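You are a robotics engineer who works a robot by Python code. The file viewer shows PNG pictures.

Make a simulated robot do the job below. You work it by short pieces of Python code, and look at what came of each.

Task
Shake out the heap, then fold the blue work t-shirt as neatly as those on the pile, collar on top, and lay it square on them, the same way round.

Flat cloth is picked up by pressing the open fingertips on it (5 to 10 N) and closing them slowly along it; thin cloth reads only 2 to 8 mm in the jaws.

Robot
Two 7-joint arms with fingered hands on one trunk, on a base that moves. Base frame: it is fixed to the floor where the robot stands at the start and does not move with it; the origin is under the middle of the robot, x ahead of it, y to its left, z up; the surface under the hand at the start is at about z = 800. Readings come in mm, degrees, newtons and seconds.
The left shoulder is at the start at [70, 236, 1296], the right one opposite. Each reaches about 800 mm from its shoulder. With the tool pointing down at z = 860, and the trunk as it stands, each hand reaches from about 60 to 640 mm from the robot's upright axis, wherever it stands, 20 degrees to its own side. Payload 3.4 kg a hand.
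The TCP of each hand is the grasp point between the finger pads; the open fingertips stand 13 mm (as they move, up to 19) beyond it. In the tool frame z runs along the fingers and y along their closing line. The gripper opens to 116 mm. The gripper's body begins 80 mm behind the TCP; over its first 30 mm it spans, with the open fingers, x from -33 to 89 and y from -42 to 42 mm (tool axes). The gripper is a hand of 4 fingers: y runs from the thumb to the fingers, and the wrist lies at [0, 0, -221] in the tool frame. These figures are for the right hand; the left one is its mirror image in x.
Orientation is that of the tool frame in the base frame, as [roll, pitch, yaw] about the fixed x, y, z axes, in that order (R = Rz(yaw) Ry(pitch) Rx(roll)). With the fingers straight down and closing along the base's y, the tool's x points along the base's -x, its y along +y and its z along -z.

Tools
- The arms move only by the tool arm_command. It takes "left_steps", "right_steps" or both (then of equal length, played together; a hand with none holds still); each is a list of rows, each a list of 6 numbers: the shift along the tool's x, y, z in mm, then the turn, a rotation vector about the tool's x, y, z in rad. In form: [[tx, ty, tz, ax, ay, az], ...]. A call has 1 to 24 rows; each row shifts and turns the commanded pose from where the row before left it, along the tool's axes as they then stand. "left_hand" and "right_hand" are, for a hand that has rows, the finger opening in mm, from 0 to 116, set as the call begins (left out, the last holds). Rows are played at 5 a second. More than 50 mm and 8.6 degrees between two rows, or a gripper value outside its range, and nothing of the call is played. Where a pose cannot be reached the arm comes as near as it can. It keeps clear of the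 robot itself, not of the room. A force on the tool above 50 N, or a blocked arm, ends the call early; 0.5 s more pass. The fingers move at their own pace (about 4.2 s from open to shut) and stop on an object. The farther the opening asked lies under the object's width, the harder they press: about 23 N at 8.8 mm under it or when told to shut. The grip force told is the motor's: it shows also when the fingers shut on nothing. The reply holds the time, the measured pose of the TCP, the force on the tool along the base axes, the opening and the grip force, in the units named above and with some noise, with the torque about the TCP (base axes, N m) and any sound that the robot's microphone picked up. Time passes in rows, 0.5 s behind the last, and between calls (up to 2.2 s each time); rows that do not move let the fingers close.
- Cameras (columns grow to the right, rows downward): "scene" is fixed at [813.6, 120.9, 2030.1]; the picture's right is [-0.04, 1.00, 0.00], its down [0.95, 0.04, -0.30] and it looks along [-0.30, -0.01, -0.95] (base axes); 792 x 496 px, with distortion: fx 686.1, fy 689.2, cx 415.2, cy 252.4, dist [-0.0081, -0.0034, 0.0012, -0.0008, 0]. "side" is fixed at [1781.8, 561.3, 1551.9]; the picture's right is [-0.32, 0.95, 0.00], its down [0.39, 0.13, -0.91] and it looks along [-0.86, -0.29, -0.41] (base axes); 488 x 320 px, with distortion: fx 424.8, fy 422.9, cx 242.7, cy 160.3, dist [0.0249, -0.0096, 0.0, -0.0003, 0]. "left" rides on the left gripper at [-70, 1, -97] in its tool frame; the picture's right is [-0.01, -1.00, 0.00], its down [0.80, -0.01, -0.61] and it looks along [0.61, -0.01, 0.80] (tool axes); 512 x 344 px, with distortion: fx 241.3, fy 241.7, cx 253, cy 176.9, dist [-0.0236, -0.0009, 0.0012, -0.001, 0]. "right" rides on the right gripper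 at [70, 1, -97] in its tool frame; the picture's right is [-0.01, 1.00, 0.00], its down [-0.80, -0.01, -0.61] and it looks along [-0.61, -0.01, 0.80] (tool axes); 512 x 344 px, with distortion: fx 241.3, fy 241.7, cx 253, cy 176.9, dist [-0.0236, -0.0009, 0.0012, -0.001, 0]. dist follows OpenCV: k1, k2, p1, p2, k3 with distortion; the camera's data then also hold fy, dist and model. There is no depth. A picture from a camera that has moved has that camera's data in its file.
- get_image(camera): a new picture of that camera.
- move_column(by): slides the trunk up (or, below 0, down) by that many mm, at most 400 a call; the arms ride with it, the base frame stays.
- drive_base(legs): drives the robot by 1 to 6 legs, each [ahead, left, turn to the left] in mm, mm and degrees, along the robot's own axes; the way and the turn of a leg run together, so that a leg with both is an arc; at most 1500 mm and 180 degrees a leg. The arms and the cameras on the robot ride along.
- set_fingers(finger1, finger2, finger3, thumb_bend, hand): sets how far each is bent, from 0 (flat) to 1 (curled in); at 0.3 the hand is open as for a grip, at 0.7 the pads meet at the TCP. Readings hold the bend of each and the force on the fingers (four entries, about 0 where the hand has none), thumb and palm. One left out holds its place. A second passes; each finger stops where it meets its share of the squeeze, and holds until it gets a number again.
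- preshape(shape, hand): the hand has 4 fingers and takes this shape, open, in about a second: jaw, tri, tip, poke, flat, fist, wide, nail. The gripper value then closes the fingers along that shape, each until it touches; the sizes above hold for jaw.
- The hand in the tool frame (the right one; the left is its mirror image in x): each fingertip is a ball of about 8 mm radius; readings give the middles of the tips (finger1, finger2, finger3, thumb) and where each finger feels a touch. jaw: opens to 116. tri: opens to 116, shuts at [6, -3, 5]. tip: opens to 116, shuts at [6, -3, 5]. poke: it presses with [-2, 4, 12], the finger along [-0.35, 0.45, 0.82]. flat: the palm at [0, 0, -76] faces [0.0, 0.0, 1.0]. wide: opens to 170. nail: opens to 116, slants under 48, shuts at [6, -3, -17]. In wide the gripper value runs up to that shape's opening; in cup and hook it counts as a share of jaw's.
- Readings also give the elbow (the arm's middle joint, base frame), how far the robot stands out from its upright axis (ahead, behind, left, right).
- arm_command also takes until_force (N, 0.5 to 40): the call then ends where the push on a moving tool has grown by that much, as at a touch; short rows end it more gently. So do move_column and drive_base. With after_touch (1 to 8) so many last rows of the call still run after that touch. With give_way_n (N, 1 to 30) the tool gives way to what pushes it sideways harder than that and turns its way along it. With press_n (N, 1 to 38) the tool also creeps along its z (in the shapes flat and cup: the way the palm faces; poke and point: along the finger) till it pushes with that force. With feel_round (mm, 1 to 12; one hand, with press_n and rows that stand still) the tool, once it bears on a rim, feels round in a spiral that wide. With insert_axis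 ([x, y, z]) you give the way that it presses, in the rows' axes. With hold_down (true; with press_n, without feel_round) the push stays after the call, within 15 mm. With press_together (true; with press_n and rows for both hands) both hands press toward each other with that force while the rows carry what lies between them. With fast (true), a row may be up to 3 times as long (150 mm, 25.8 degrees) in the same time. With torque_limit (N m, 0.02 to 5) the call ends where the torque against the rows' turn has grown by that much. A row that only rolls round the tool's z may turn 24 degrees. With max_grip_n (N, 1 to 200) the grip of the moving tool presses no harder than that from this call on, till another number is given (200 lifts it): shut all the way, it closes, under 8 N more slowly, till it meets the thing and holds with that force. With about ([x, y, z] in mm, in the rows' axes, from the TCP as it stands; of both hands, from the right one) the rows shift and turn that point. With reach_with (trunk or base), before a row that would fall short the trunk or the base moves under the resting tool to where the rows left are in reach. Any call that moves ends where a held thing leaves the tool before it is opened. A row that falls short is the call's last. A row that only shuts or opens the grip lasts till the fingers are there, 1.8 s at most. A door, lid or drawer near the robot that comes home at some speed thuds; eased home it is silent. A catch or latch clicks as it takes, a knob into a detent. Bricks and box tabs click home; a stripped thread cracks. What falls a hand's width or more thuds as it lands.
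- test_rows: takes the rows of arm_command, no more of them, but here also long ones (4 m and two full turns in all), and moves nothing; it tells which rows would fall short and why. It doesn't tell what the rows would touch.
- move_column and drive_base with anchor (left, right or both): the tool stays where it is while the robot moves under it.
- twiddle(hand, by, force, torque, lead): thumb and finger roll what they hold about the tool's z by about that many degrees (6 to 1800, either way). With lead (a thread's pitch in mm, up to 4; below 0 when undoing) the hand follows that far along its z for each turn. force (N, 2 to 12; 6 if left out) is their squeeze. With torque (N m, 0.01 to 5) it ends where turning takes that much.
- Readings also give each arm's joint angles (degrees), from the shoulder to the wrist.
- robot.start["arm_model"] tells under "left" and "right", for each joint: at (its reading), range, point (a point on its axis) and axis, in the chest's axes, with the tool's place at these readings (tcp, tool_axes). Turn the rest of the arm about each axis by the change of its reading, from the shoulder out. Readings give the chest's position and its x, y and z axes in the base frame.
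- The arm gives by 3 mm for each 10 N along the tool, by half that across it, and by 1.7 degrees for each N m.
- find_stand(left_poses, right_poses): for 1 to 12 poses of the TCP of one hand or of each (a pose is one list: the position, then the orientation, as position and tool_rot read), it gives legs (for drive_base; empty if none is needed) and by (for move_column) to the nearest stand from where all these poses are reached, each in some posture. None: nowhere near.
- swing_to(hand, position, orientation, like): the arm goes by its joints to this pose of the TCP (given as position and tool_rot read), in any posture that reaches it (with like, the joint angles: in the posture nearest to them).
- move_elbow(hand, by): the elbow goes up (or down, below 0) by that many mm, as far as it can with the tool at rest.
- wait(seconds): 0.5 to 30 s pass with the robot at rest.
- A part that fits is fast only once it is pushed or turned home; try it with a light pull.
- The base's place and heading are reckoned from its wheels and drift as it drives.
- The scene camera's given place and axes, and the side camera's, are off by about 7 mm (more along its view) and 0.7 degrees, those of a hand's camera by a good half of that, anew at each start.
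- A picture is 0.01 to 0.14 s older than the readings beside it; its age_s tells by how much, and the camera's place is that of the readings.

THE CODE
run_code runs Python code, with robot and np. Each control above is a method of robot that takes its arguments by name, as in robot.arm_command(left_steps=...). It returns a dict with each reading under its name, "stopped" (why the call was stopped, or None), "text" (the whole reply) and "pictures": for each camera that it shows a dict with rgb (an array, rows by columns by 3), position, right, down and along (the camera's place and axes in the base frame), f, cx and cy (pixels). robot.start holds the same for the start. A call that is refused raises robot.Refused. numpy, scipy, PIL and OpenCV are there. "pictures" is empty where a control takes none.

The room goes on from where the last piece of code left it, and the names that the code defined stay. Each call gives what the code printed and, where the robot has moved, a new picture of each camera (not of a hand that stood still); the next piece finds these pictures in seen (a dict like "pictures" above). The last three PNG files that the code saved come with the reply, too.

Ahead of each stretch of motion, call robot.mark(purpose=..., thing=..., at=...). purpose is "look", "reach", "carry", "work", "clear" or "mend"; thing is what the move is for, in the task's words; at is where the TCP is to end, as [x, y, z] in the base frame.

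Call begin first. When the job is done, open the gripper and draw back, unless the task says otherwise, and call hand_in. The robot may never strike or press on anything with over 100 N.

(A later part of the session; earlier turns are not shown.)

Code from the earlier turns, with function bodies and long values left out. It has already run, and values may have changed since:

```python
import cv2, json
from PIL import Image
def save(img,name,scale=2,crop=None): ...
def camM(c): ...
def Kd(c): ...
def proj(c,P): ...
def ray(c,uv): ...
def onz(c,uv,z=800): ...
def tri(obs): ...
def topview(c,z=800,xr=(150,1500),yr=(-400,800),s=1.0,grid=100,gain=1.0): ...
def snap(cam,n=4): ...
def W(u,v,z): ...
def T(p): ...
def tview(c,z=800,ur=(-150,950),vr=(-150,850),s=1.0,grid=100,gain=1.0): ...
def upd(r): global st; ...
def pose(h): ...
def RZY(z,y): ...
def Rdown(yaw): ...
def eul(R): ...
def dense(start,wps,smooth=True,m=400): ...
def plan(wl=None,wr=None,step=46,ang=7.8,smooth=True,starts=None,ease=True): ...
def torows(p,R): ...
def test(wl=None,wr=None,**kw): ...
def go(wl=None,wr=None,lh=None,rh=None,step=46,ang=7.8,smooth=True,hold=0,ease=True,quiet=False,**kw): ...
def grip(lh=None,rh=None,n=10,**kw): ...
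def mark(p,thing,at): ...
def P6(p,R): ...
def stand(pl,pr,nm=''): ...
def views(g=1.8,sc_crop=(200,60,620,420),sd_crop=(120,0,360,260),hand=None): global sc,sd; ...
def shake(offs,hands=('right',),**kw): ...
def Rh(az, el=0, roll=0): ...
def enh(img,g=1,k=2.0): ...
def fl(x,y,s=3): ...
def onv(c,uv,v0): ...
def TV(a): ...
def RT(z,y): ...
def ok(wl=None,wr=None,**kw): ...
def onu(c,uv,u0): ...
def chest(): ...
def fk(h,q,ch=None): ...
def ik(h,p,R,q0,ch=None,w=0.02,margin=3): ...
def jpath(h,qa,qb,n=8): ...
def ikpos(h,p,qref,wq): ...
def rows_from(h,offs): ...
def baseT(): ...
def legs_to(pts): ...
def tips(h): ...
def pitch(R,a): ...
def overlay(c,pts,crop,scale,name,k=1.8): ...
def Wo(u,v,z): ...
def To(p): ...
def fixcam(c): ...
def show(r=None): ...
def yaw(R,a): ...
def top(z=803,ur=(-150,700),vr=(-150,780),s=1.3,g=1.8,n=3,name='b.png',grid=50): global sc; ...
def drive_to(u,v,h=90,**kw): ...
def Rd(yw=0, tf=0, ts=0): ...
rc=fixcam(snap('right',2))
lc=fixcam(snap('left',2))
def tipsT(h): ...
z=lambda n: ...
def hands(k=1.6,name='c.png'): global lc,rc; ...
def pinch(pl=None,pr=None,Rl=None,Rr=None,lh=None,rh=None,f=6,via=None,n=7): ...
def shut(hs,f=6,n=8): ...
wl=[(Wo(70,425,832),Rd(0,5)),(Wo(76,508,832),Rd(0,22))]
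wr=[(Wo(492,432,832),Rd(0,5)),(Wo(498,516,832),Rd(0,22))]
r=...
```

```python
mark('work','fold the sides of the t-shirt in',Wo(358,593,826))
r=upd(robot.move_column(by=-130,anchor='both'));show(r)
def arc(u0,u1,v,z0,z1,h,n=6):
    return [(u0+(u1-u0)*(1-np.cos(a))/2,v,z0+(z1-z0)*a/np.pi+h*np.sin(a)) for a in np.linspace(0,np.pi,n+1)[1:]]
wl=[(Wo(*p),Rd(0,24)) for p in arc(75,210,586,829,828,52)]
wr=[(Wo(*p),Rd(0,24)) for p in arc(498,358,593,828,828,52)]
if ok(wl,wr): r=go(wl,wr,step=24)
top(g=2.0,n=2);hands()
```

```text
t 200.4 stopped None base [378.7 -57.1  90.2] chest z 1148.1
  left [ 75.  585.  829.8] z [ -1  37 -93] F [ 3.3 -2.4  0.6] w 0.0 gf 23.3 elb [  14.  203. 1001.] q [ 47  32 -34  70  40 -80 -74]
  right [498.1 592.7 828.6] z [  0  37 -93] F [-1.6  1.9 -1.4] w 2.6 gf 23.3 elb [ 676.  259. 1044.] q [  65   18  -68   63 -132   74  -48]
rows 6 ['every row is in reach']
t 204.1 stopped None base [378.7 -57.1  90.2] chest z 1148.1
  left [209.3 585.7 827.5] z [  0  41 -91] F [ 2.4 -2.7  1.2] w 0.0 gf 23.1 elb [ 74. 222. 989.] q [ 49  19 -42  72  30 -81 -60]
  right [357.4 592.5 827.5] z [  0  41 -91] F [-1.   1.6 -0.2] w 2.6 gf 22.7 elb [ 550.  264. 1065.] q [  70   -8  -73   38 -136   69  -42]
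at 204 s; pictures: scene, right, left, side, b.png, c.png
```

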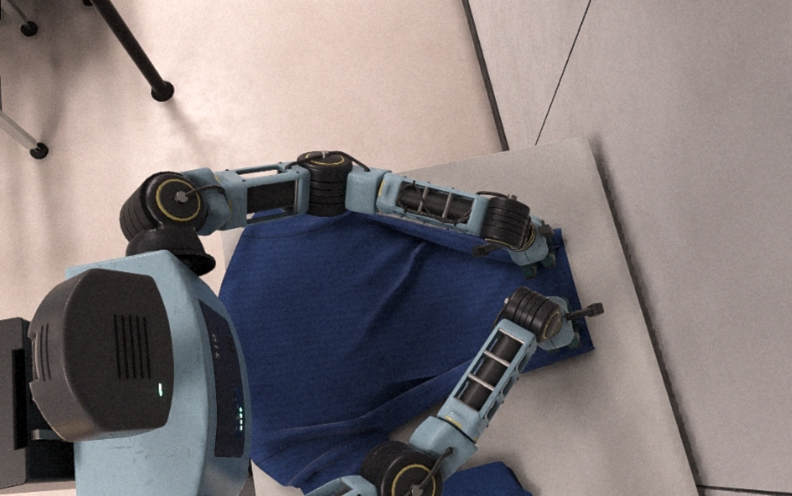

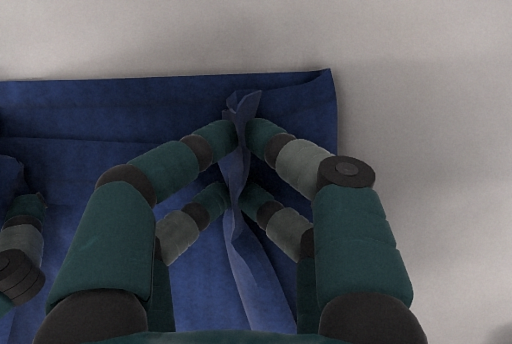

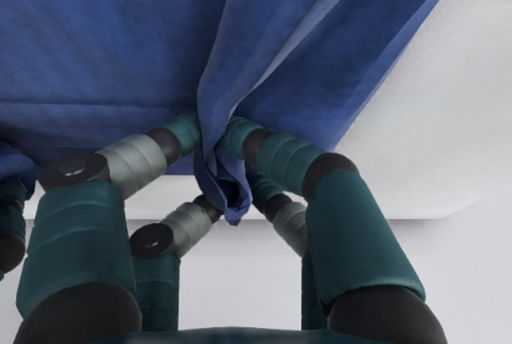

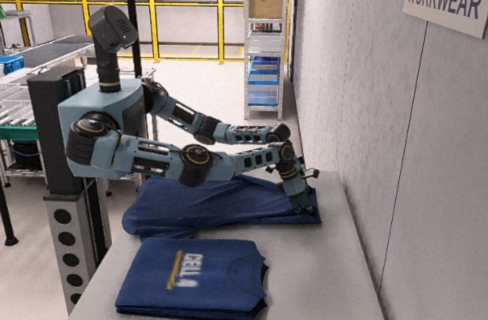

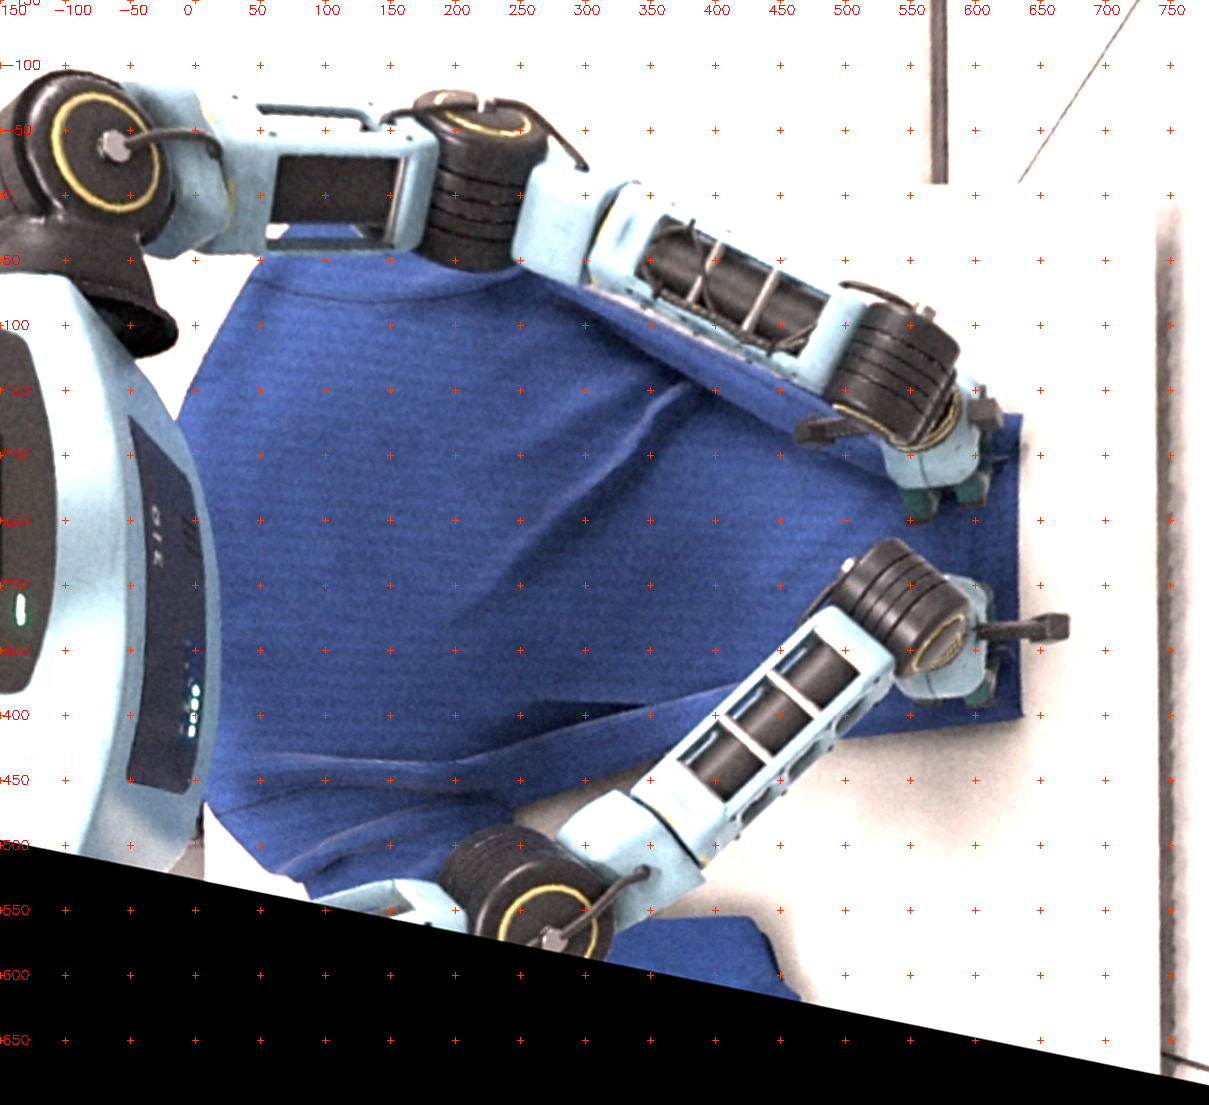

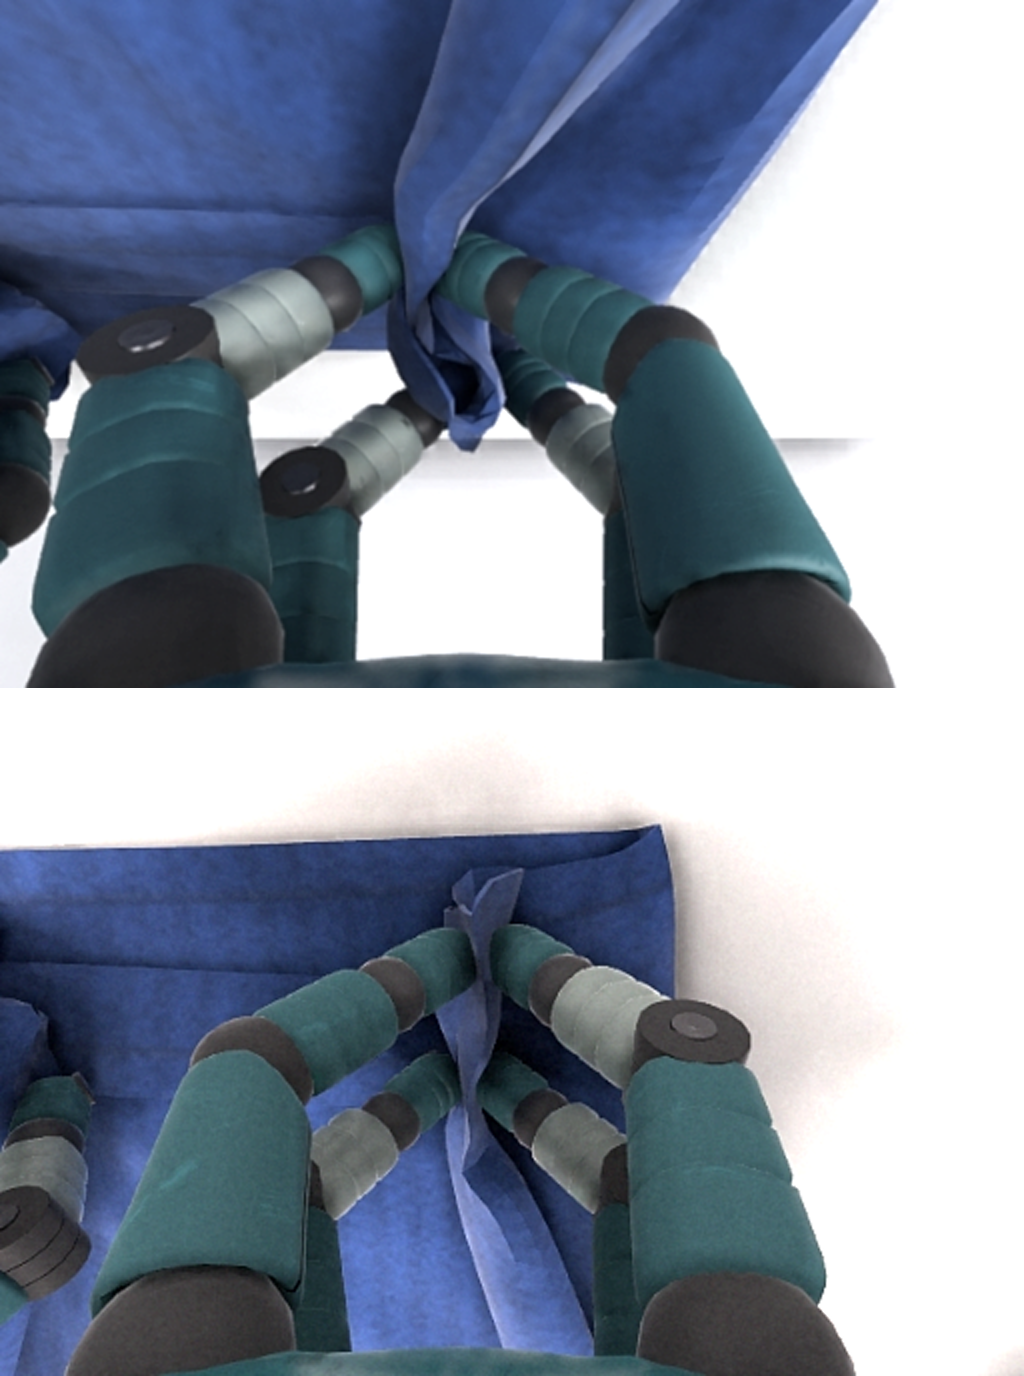

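```python
wl=[(Wo(224,586,826),Rd(0,24))];wr=[(Wo(344,593,826),Rd(0,26))]
if ok(wl,wr): r=go(wl,wr,step=20,quiet=True)
mark('clear','hem of the t-shirt',Wo(500,470,900))
r=grip(lh=26,rh=26,n=3)
wl=[(Wo(226,578,865),Rd(0,24)),(Wo(170,540,900),Rd(0,20)),(Wo(20,440,900),Rd(0,8))];wr=[(Wo(342,585,865),Rd(0,28)),(Wo(400,540,900),Rd(0,20)),(Wo(550,430,905),Rd(0,8))]
if ok(wl,wr): r=go(wl,wr)
top(g=2.0,n=2)
```

```text
rows 1 ['every row is in reach']
t 207.3 stopped None base [378.7 -57.1  90.2] chest z 1148.1
  left [224.5 586.1 826.3] z [  0  41 -91] F [ 2.2 -2.6  0.6] w 14.5 gf 2.3 elb [ 83. 226. 990.] q [ 49  17 -42  71  29 -81 -59]
  right [345.  593.3 826.3] z [  0  44 -90] F [-0.1  1.6  0.9] w 26.8 gf 0.1 elb [ 542.  262. 1065.] q [  70  -10  -74   37 -137   67  -40]
rows 8 ['every row is in reach']
t 210.7 stopped None base [378.7 -57.1  90.2] chest z 1148.2
  left [ 21.1 438.9 900.7] z [  0  14 -99] F [ 3.6 -2.6  0.3] w 27.9 gf 0.0 elb [ -68.  131. 1024.] q [  36   53  -23  100   59 -104  -68]
  right [549.6 429.  904.8] z [  0  14 -99] F [-0.6  1.  -1.1] w 25.5 gf 0.1 elb [ 780.  209. 1050.] q [  60   42  -58  107 -116  101  -35]
at 211 s; pictures: scene, right, left, side, b.png
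```

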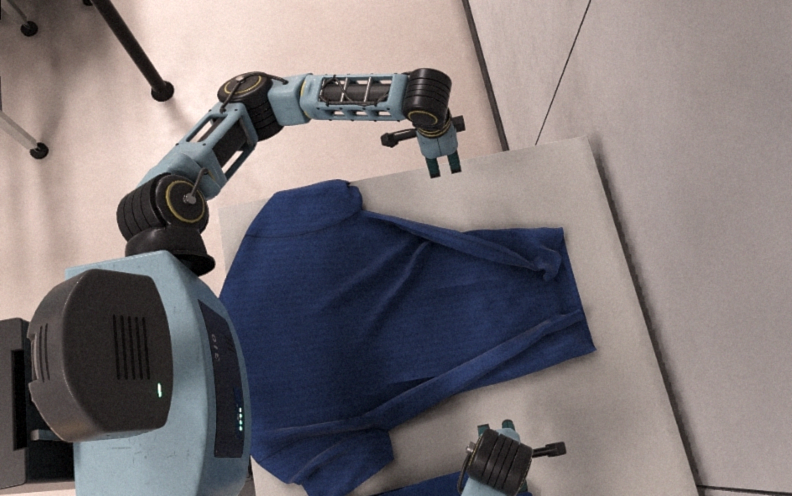

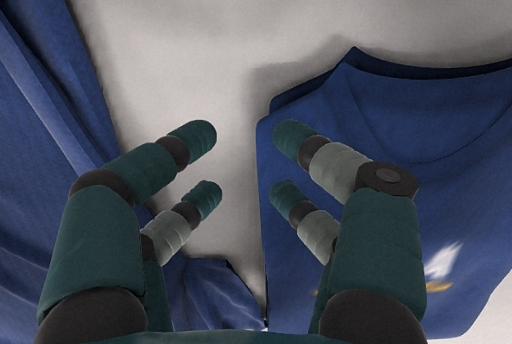

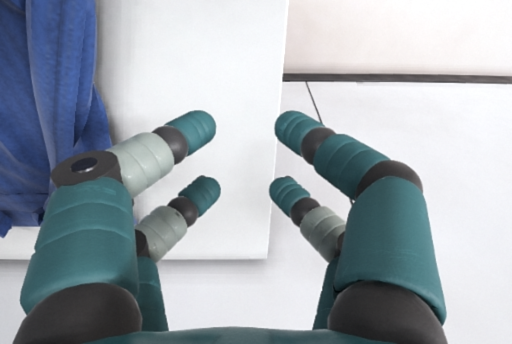

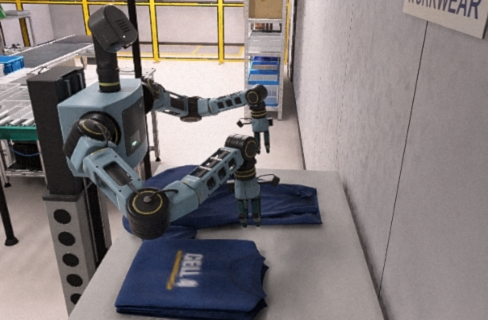

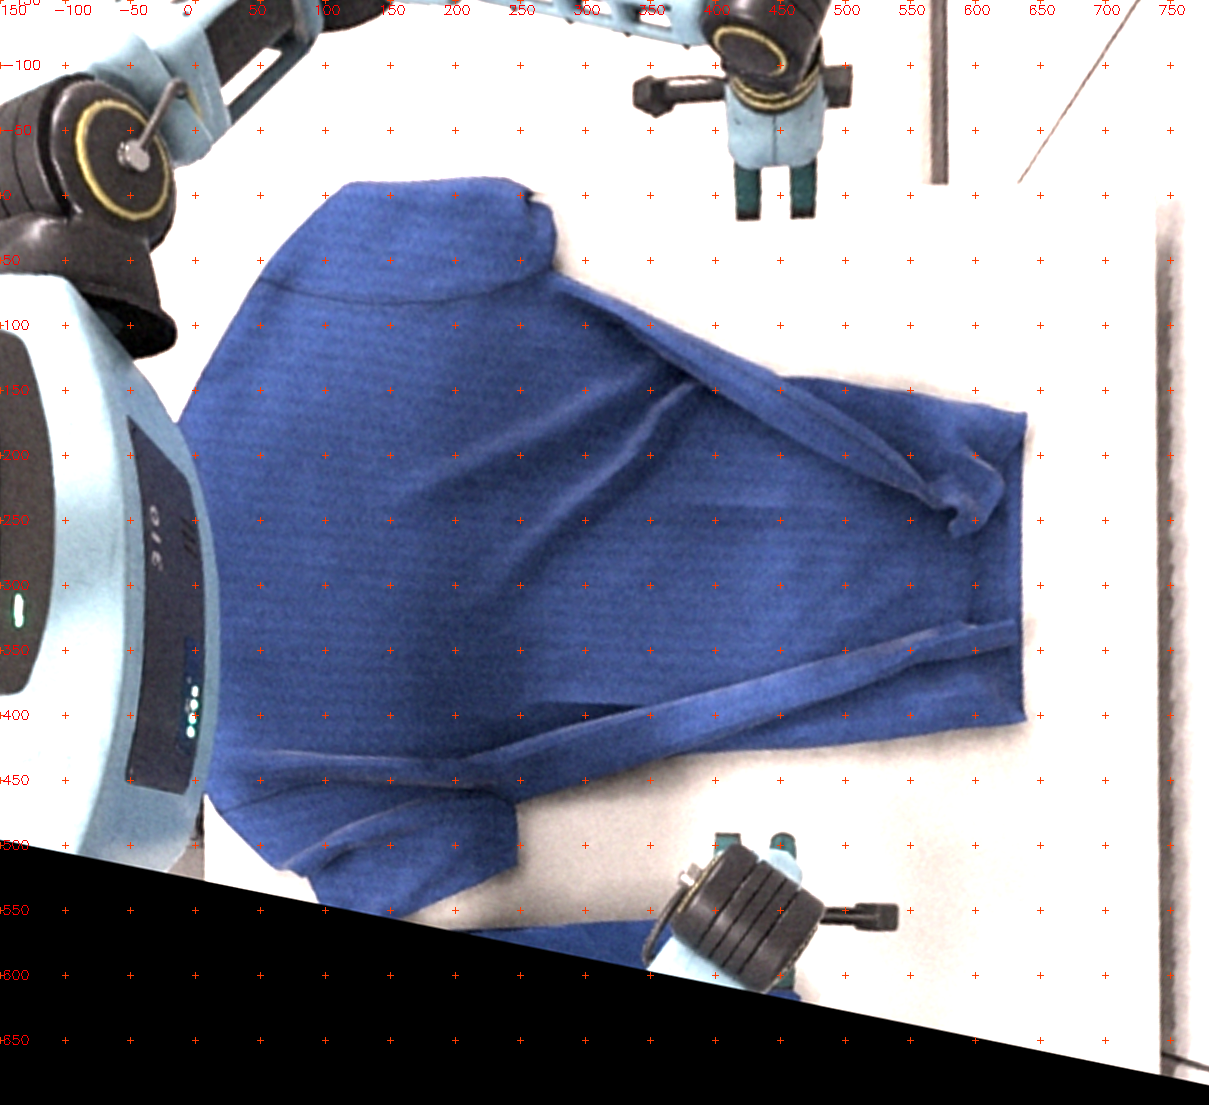

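```python
mark('reach','sleeves of the t-shirt',Wo(550,130,985))
r=upd(robot.move_column(by=90))
r=drive_to(379,-350,90.2)
top(g=2.0,n=3);hands()
sd=snap('side',3);save(enh(sd['rgb'],1,2.2),'a.png',7,(95,135,335,260))
```

```text
t 214.8 stopped None base [ 378.5 -357.    90.2] chest z 1238.6
  left [ 18.1 138.1 991.2] z [ -1  14 -99] F [ 2.8 -2.1  0. ] w 27.9 gf 0.0 elb [ -71. -169. 1114.] q [  35   53  -23  100   59 -104  -68]
  right [546.3 129.5 995.3] z [  0  14 -99] F [-0.4  1.2 -1.4] w 25.5 gf 0.0 elb [ 777.  -89. 1140.] q [  60   42  -58  107 -116  101  -35]
at 215 s; pictures: scene, right, left, side, b.png, c.png, a.png
```

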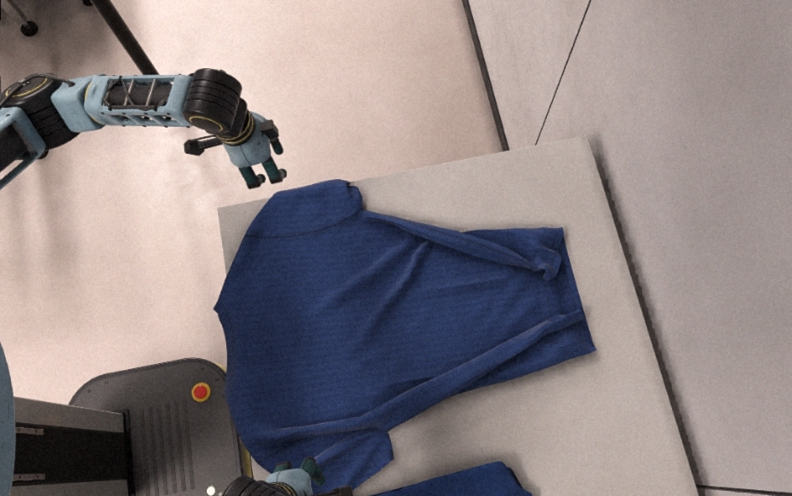

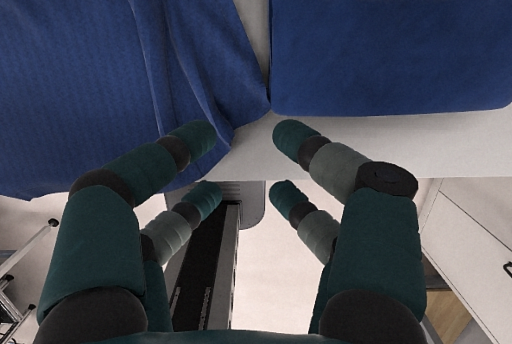

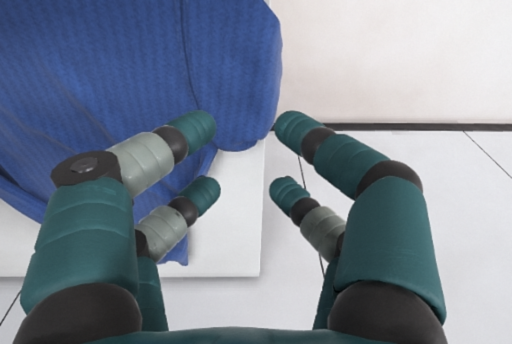

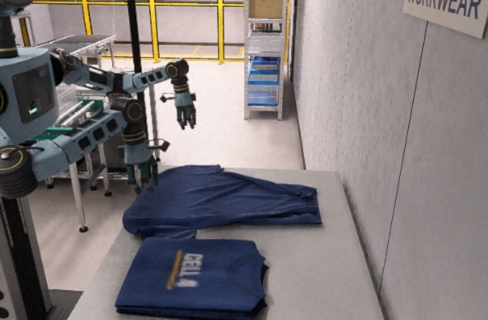

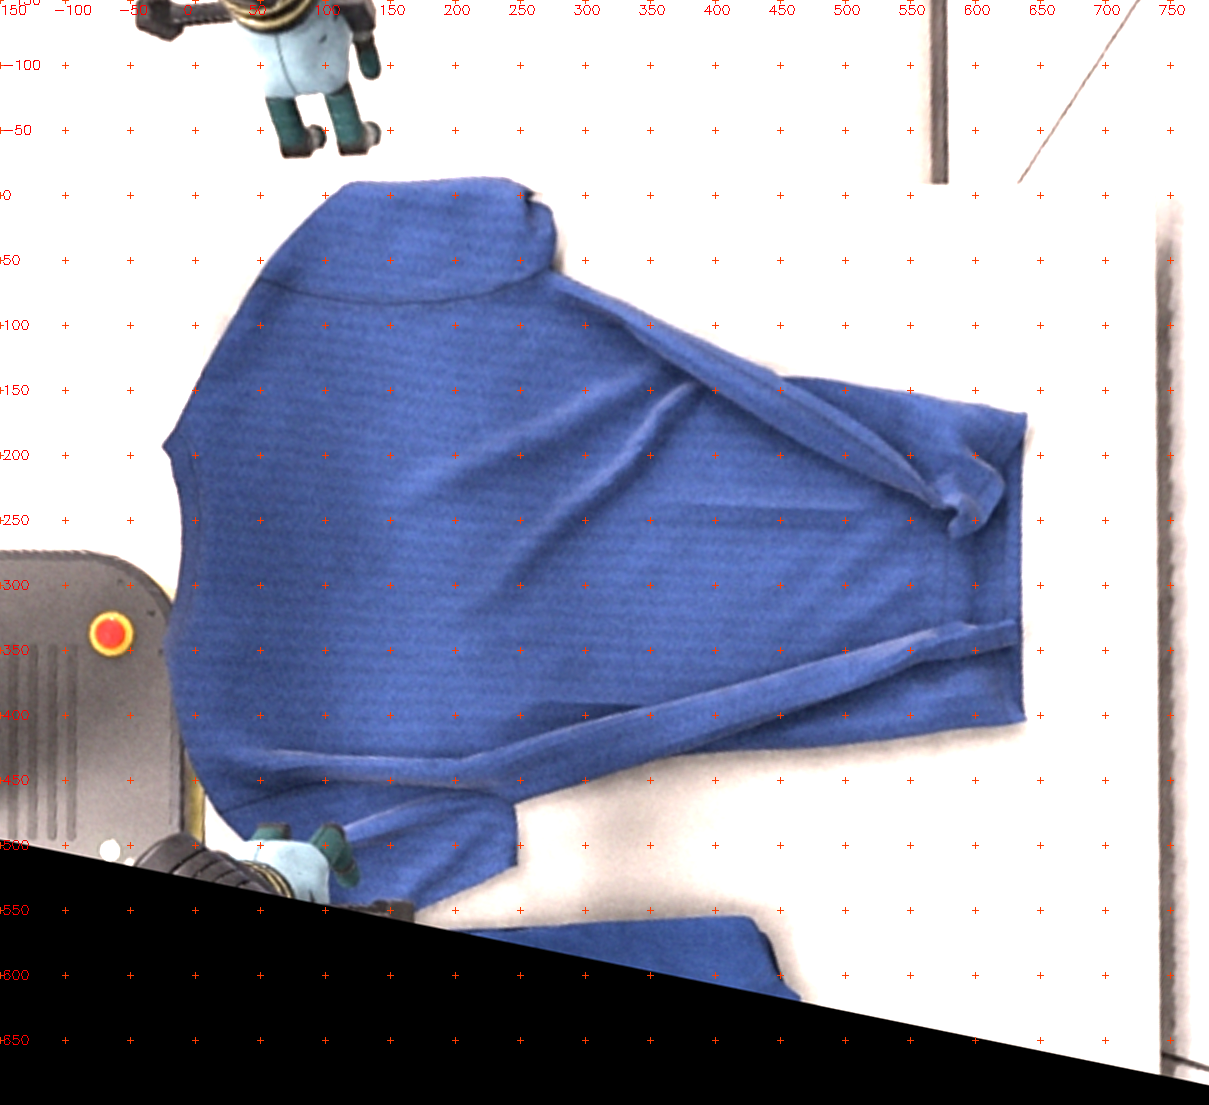

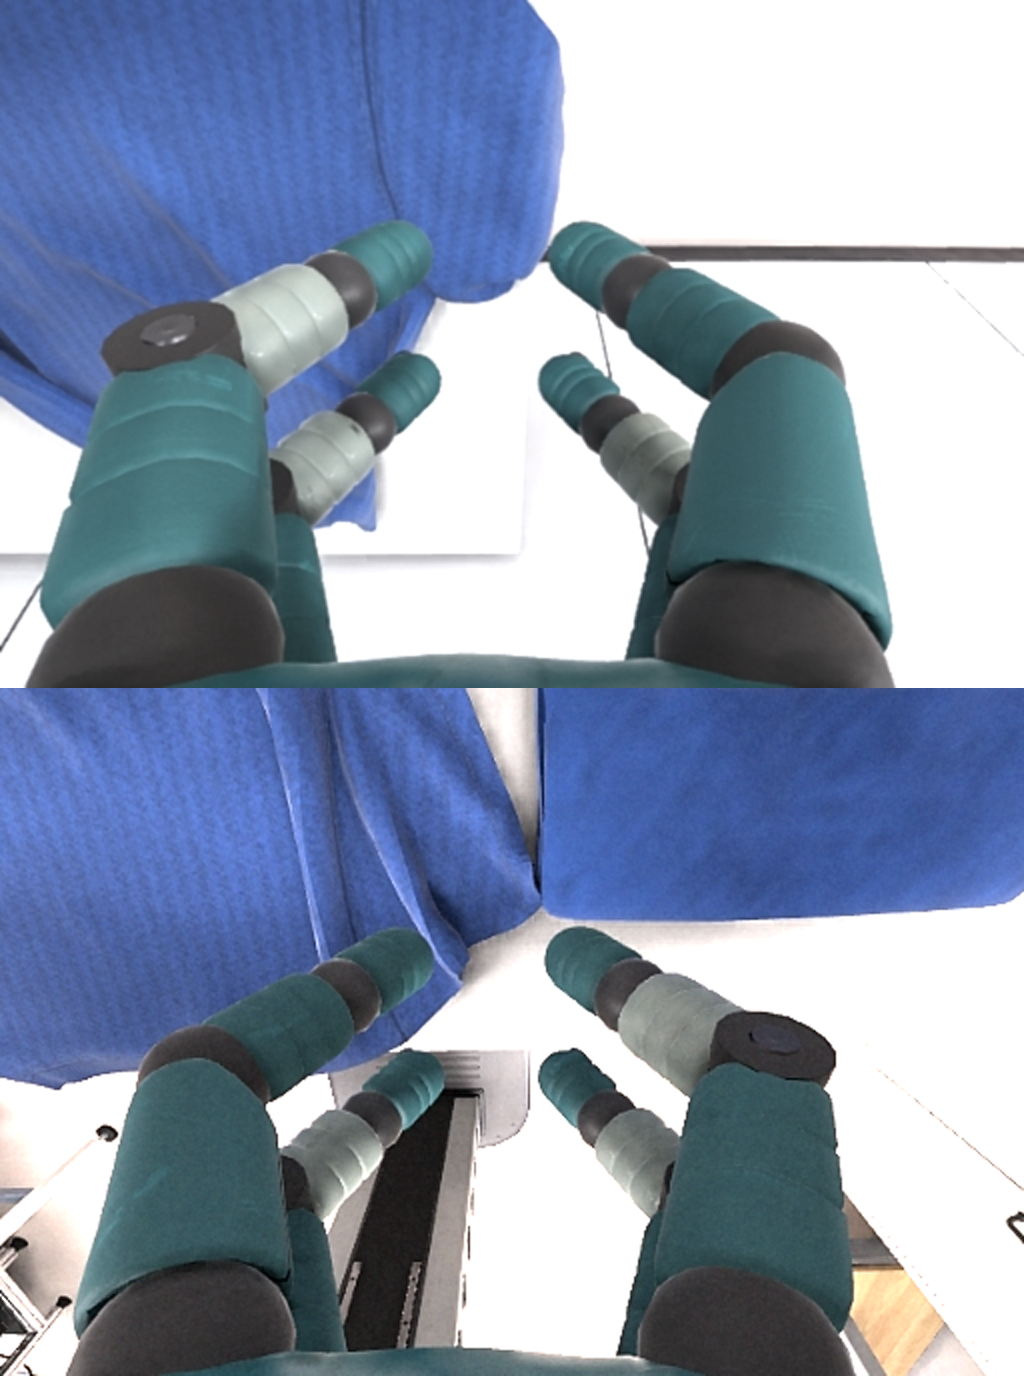

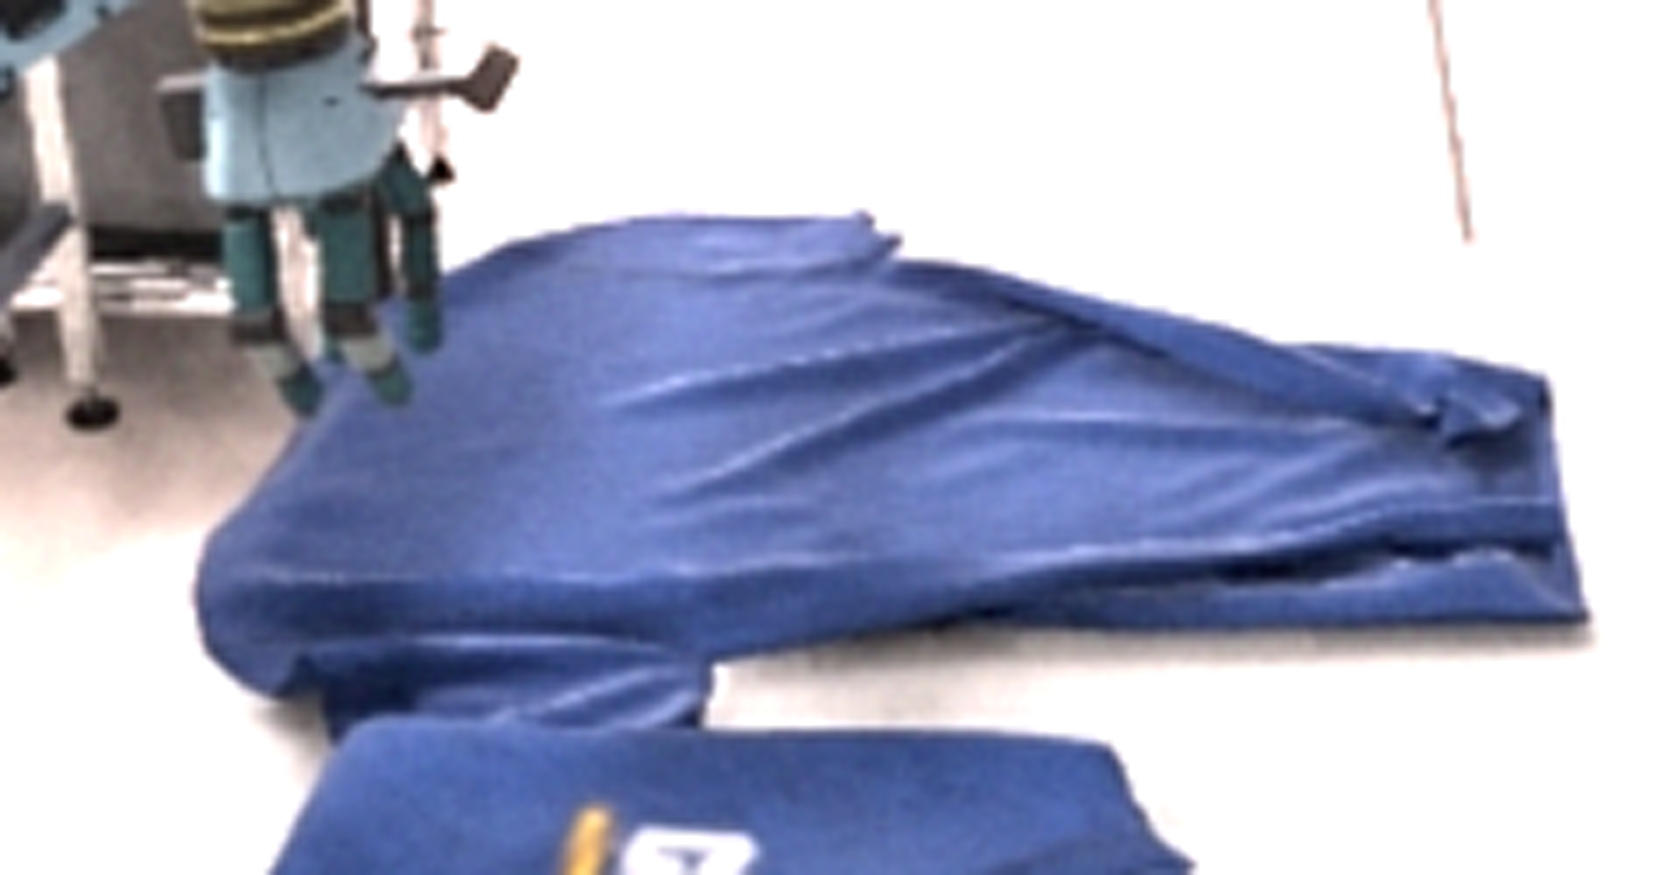

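```python
print('armpit L',T(onz(lc,[217,149],806)),'table end',T(onz(lc,[[265,145],[260,276]])),'front edge',T(onz(rc,[[240,181],[440,177]])),'sleeve',T(onz(rc,[[270,108],[231,146]],808)))
print('neck R',T(onz(rc,[30,200],800)))
pl=Wo(27,142,819);pr=Wo(518,70,819)
mark('reach','sleeves of the t-shirt',pr)
r=pinch(pl,pr,Rd(),Rd(),lh=40,rh=44,via=([(pl+[0,0,60],Rd())],[(pr+[0,0,60],Rd())]))
```

```text
armpit L [ 67.4 274.1 806. ] table end [[ -1.5 270.7 800. ]
 [-11.2 732.2 800. ]] front edge [[525.    8.5 800. ]
 [815.4  12.9 800. ]] sleeve [[565.4 114.4 808. ]
 [515.8  65.9 808. ]]
neck R [198.4 -22.4 800. ]
rows 6 ['every row is in reach']
t 218.8 stopped None base [ 378.5 -357.1   90.3] chest z 1238.7
  left [ 27.3 142.  814.8] z [   0    0 -100] F [ 3.  -1.3  7.4] w 38.7 gf 0.1 elb [ -28. -157. 1068.] q [ 32  42 -34  76  50 -88 -75]
  right [517.6  70.3 814. ] z [  -1    0 -100] F [0.2 1.3 7.6] w 44.2 gf 0.1 elb [ 758. -117. 1078.] q [  44   37  -70   98 -126   85  -34]
at 219 s; pictures: scene, right, left, side
```

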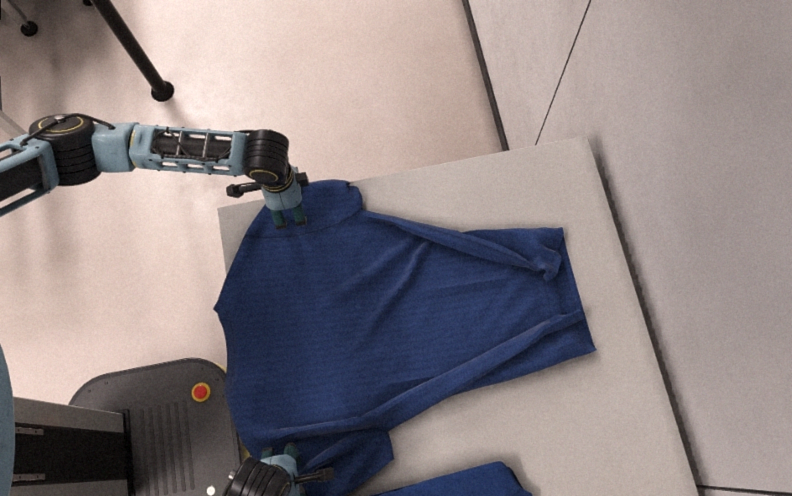

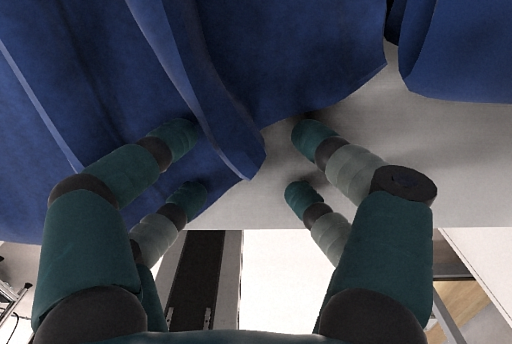

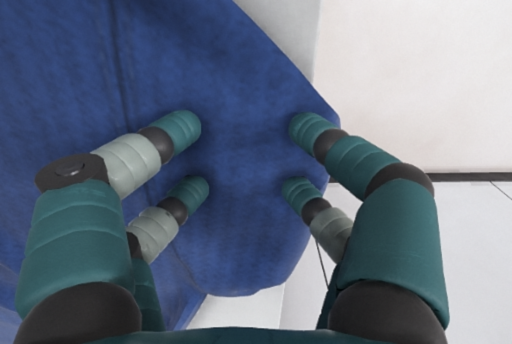

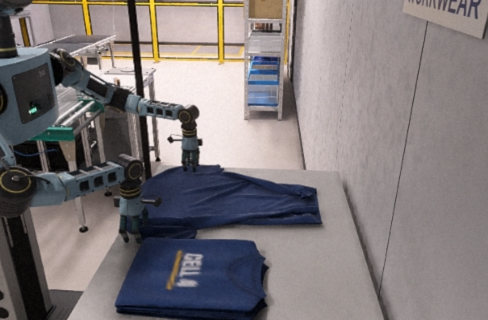

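```python
r=shut(['left','right'],n=7)
mark('work','fold the sides of the t-shirt in',Wo(24,100,828))
wl=[(Wo(26,100,828),Rd())];wr=[(Wo(520,62,828),Rd())]
if ok(wl,wr): r=go(wl,wr,step=22)
top(g=2.0,n=2);hands()
```

```text
t 222.3 stopped None base [ 378.5 -357.1   90.2] chest z 1238.7
  left [ 27.1 142.1 815.7] z [   0    0 -100] F [ 4.  -2.5  6. ] w 0.0 gf 22.6 elb [ -28. -158. 1068.] q [ 32  42 -34  77  50 -88 -76]
  right [517.1  70.5 814.6] z [  -1    1 -100] F [-2.1  0.3  6.3] w 0.0 gf 22.8 elb [ 758. -117. 1078.] q [  44   37  -70   98 -126   85  -33]
rows 1 ['every row is in reach']
t 224.2 stopped None base [ 378.5 -357.1   90.2] chest z 1238.6
  left [ 26.  100.4 825.7] z [   0    0 -100] F [ 3.1 -1.5 -0.3] w 0.0 gf 23.3 elb [ -55. -195. 1073.] q [ 23  49 -31  90  53 -89 -70]
  right [520.6  62.3 824.9] z [   1   -1 -100] F [-0.   0.7 -1.2] w 0.0 gf 22.8 elb [ 764. -118. 1082.] q [  45   39  -70  102 -125   87  -32]
at 224 s; pictures: scene, right, left, side, b.png, c.png
```

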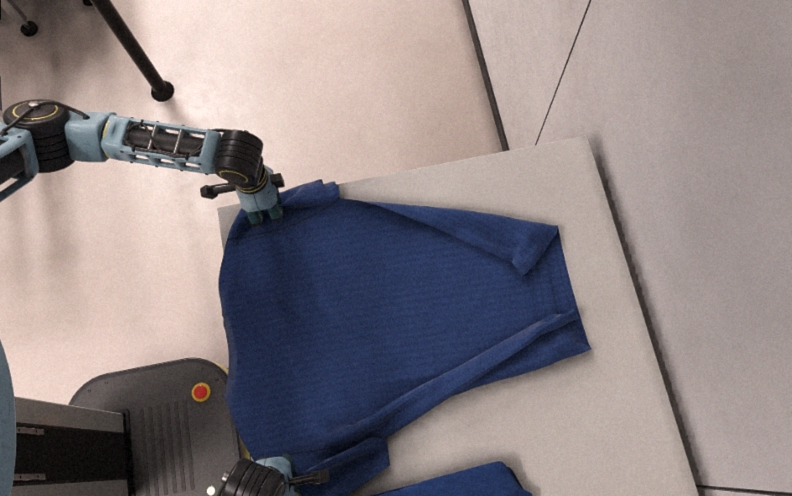

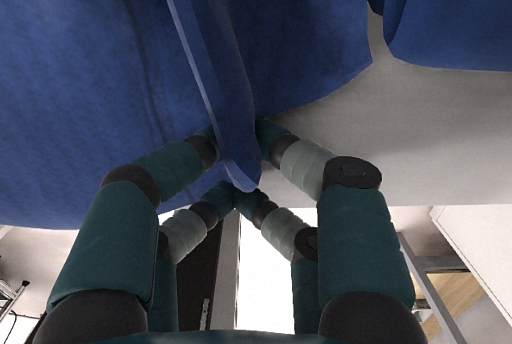

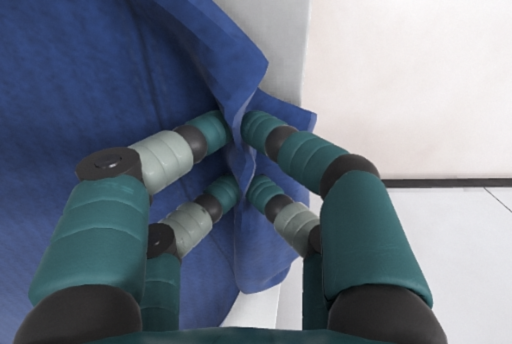

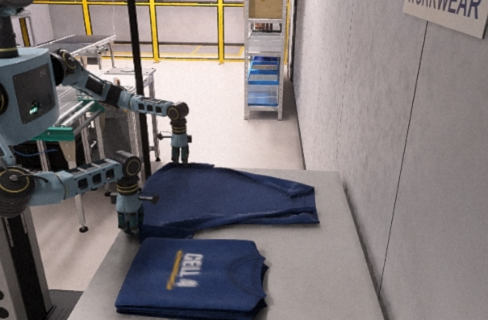

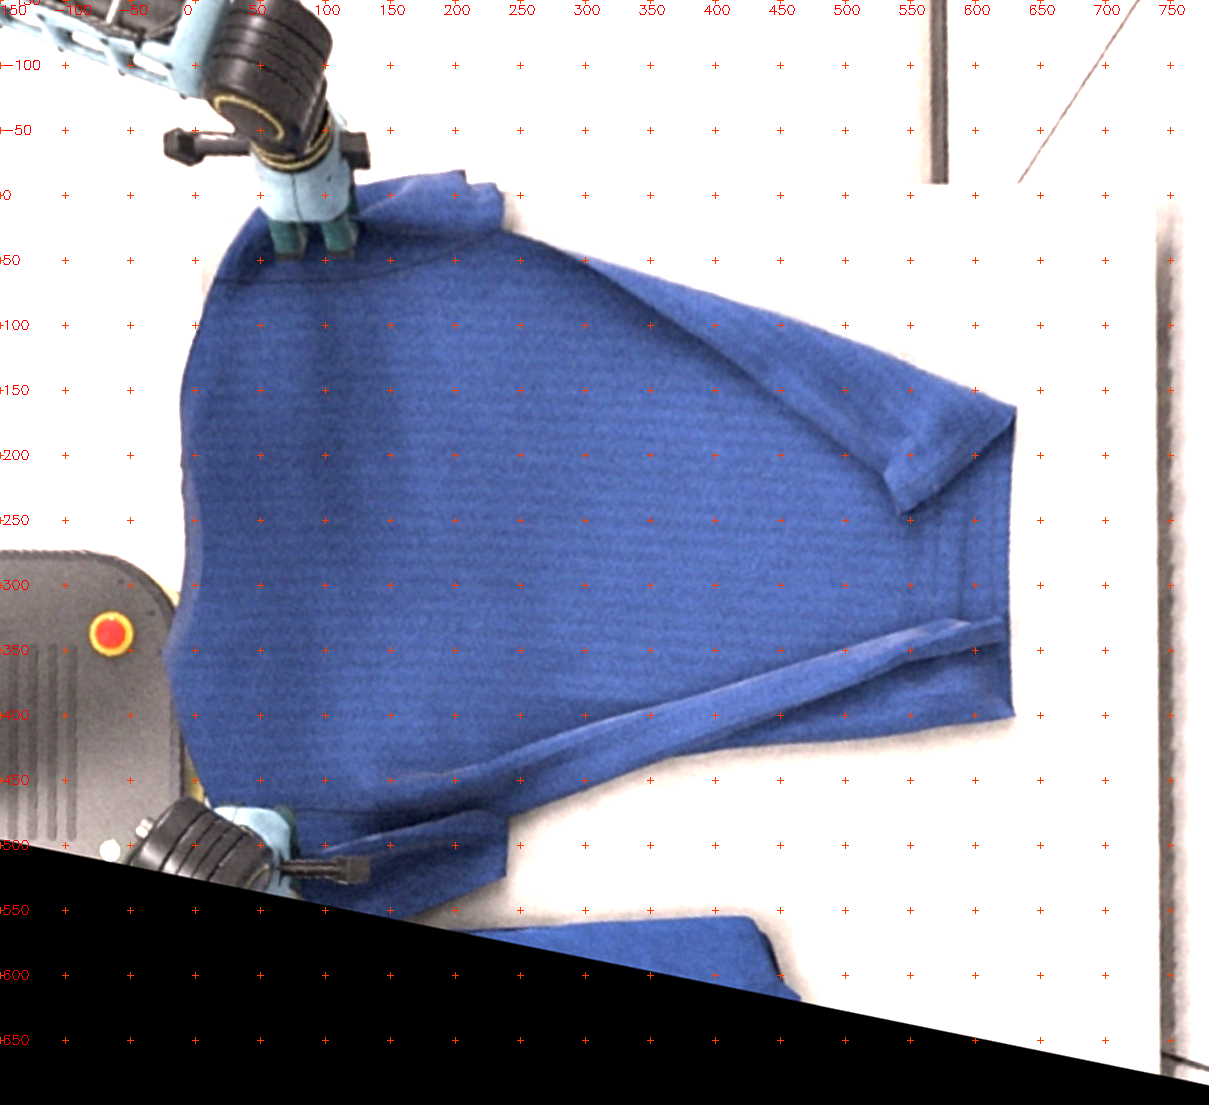

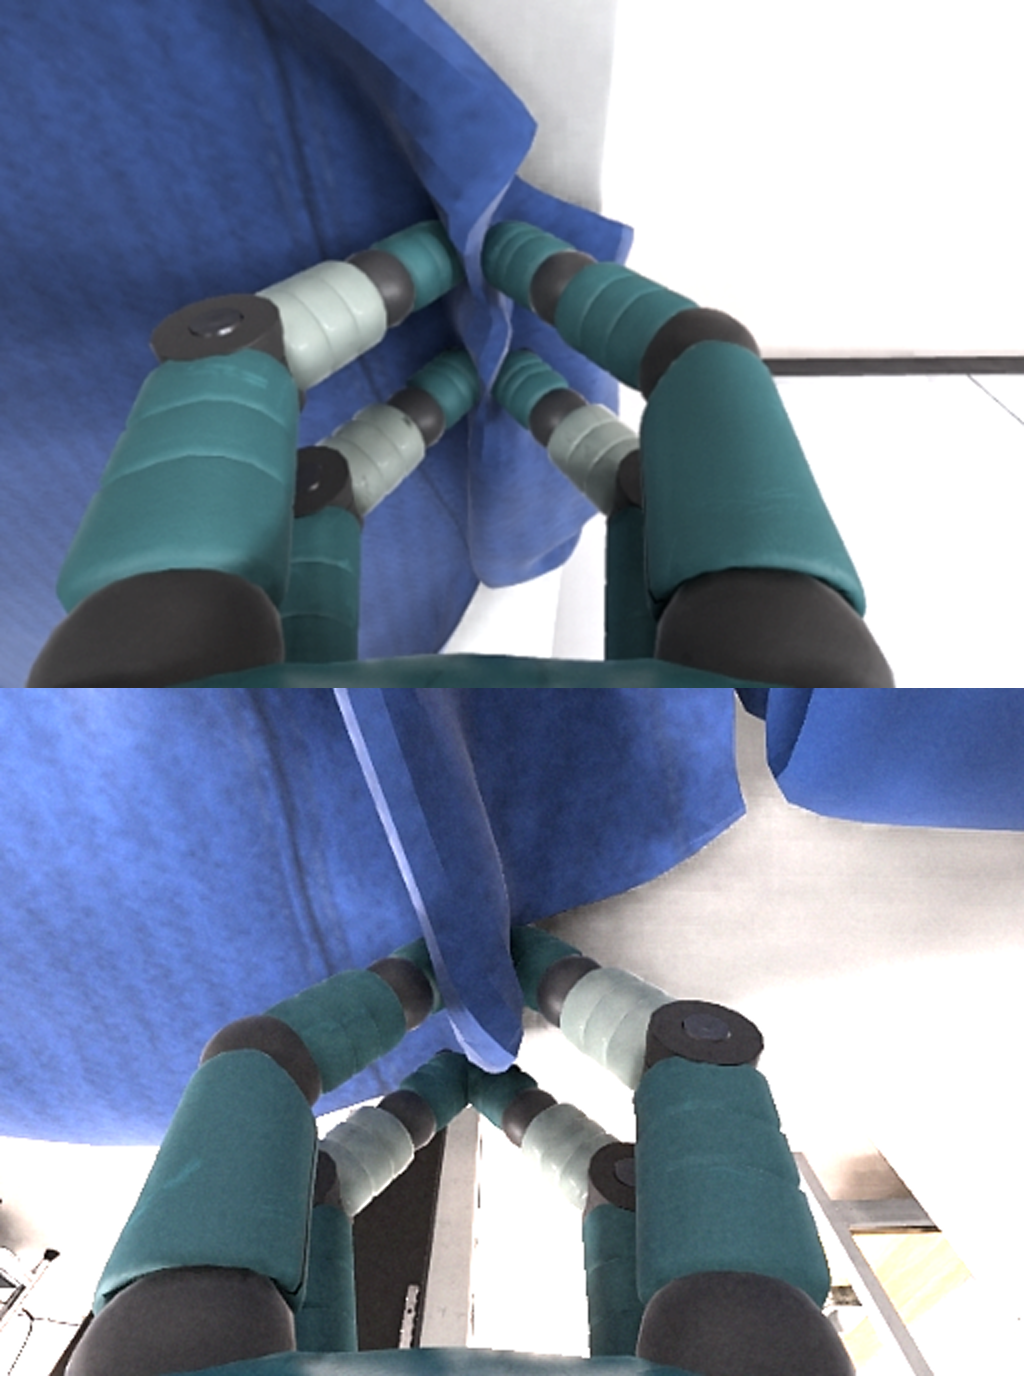

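```python
pts=arc(26,240,100,826,826,58,n=8)
wl=[(Wo(p[0],98,p[2]),Rd(0,0,-20*(i+1)/8)) for i,p in enumerate(pts)]
mark('work','fold the left side of the t-shirt in',wl[-1][0])
if ok(wl): r=go(wl,step=26)
top(g=2.0,n=2);hands()
```

```text
rows 7 ['every row is in reach']
t 227.4 stopped None base [ 378.4 -357.    90.2] chest z 1238.6
  left [240.3  97.8 825.1] z [-35   0 -94] F [ 1.7 -2.3 -1.5] w 0.0 gf 23.2 elb [  91. -109. 1038.] q [  39   16  -58   83   27 -109  -41]
  right [521.1  62.  824.7] z [   0   -1 -100] F [-0.   0.8 -1.1] w 0.0 gf 22.8 elb [ 764. -118. 1082.] q [  45   39  -70  102 -125   87  -32]
at 228 s; pictures: scene, left, side, b.png, c.png
```

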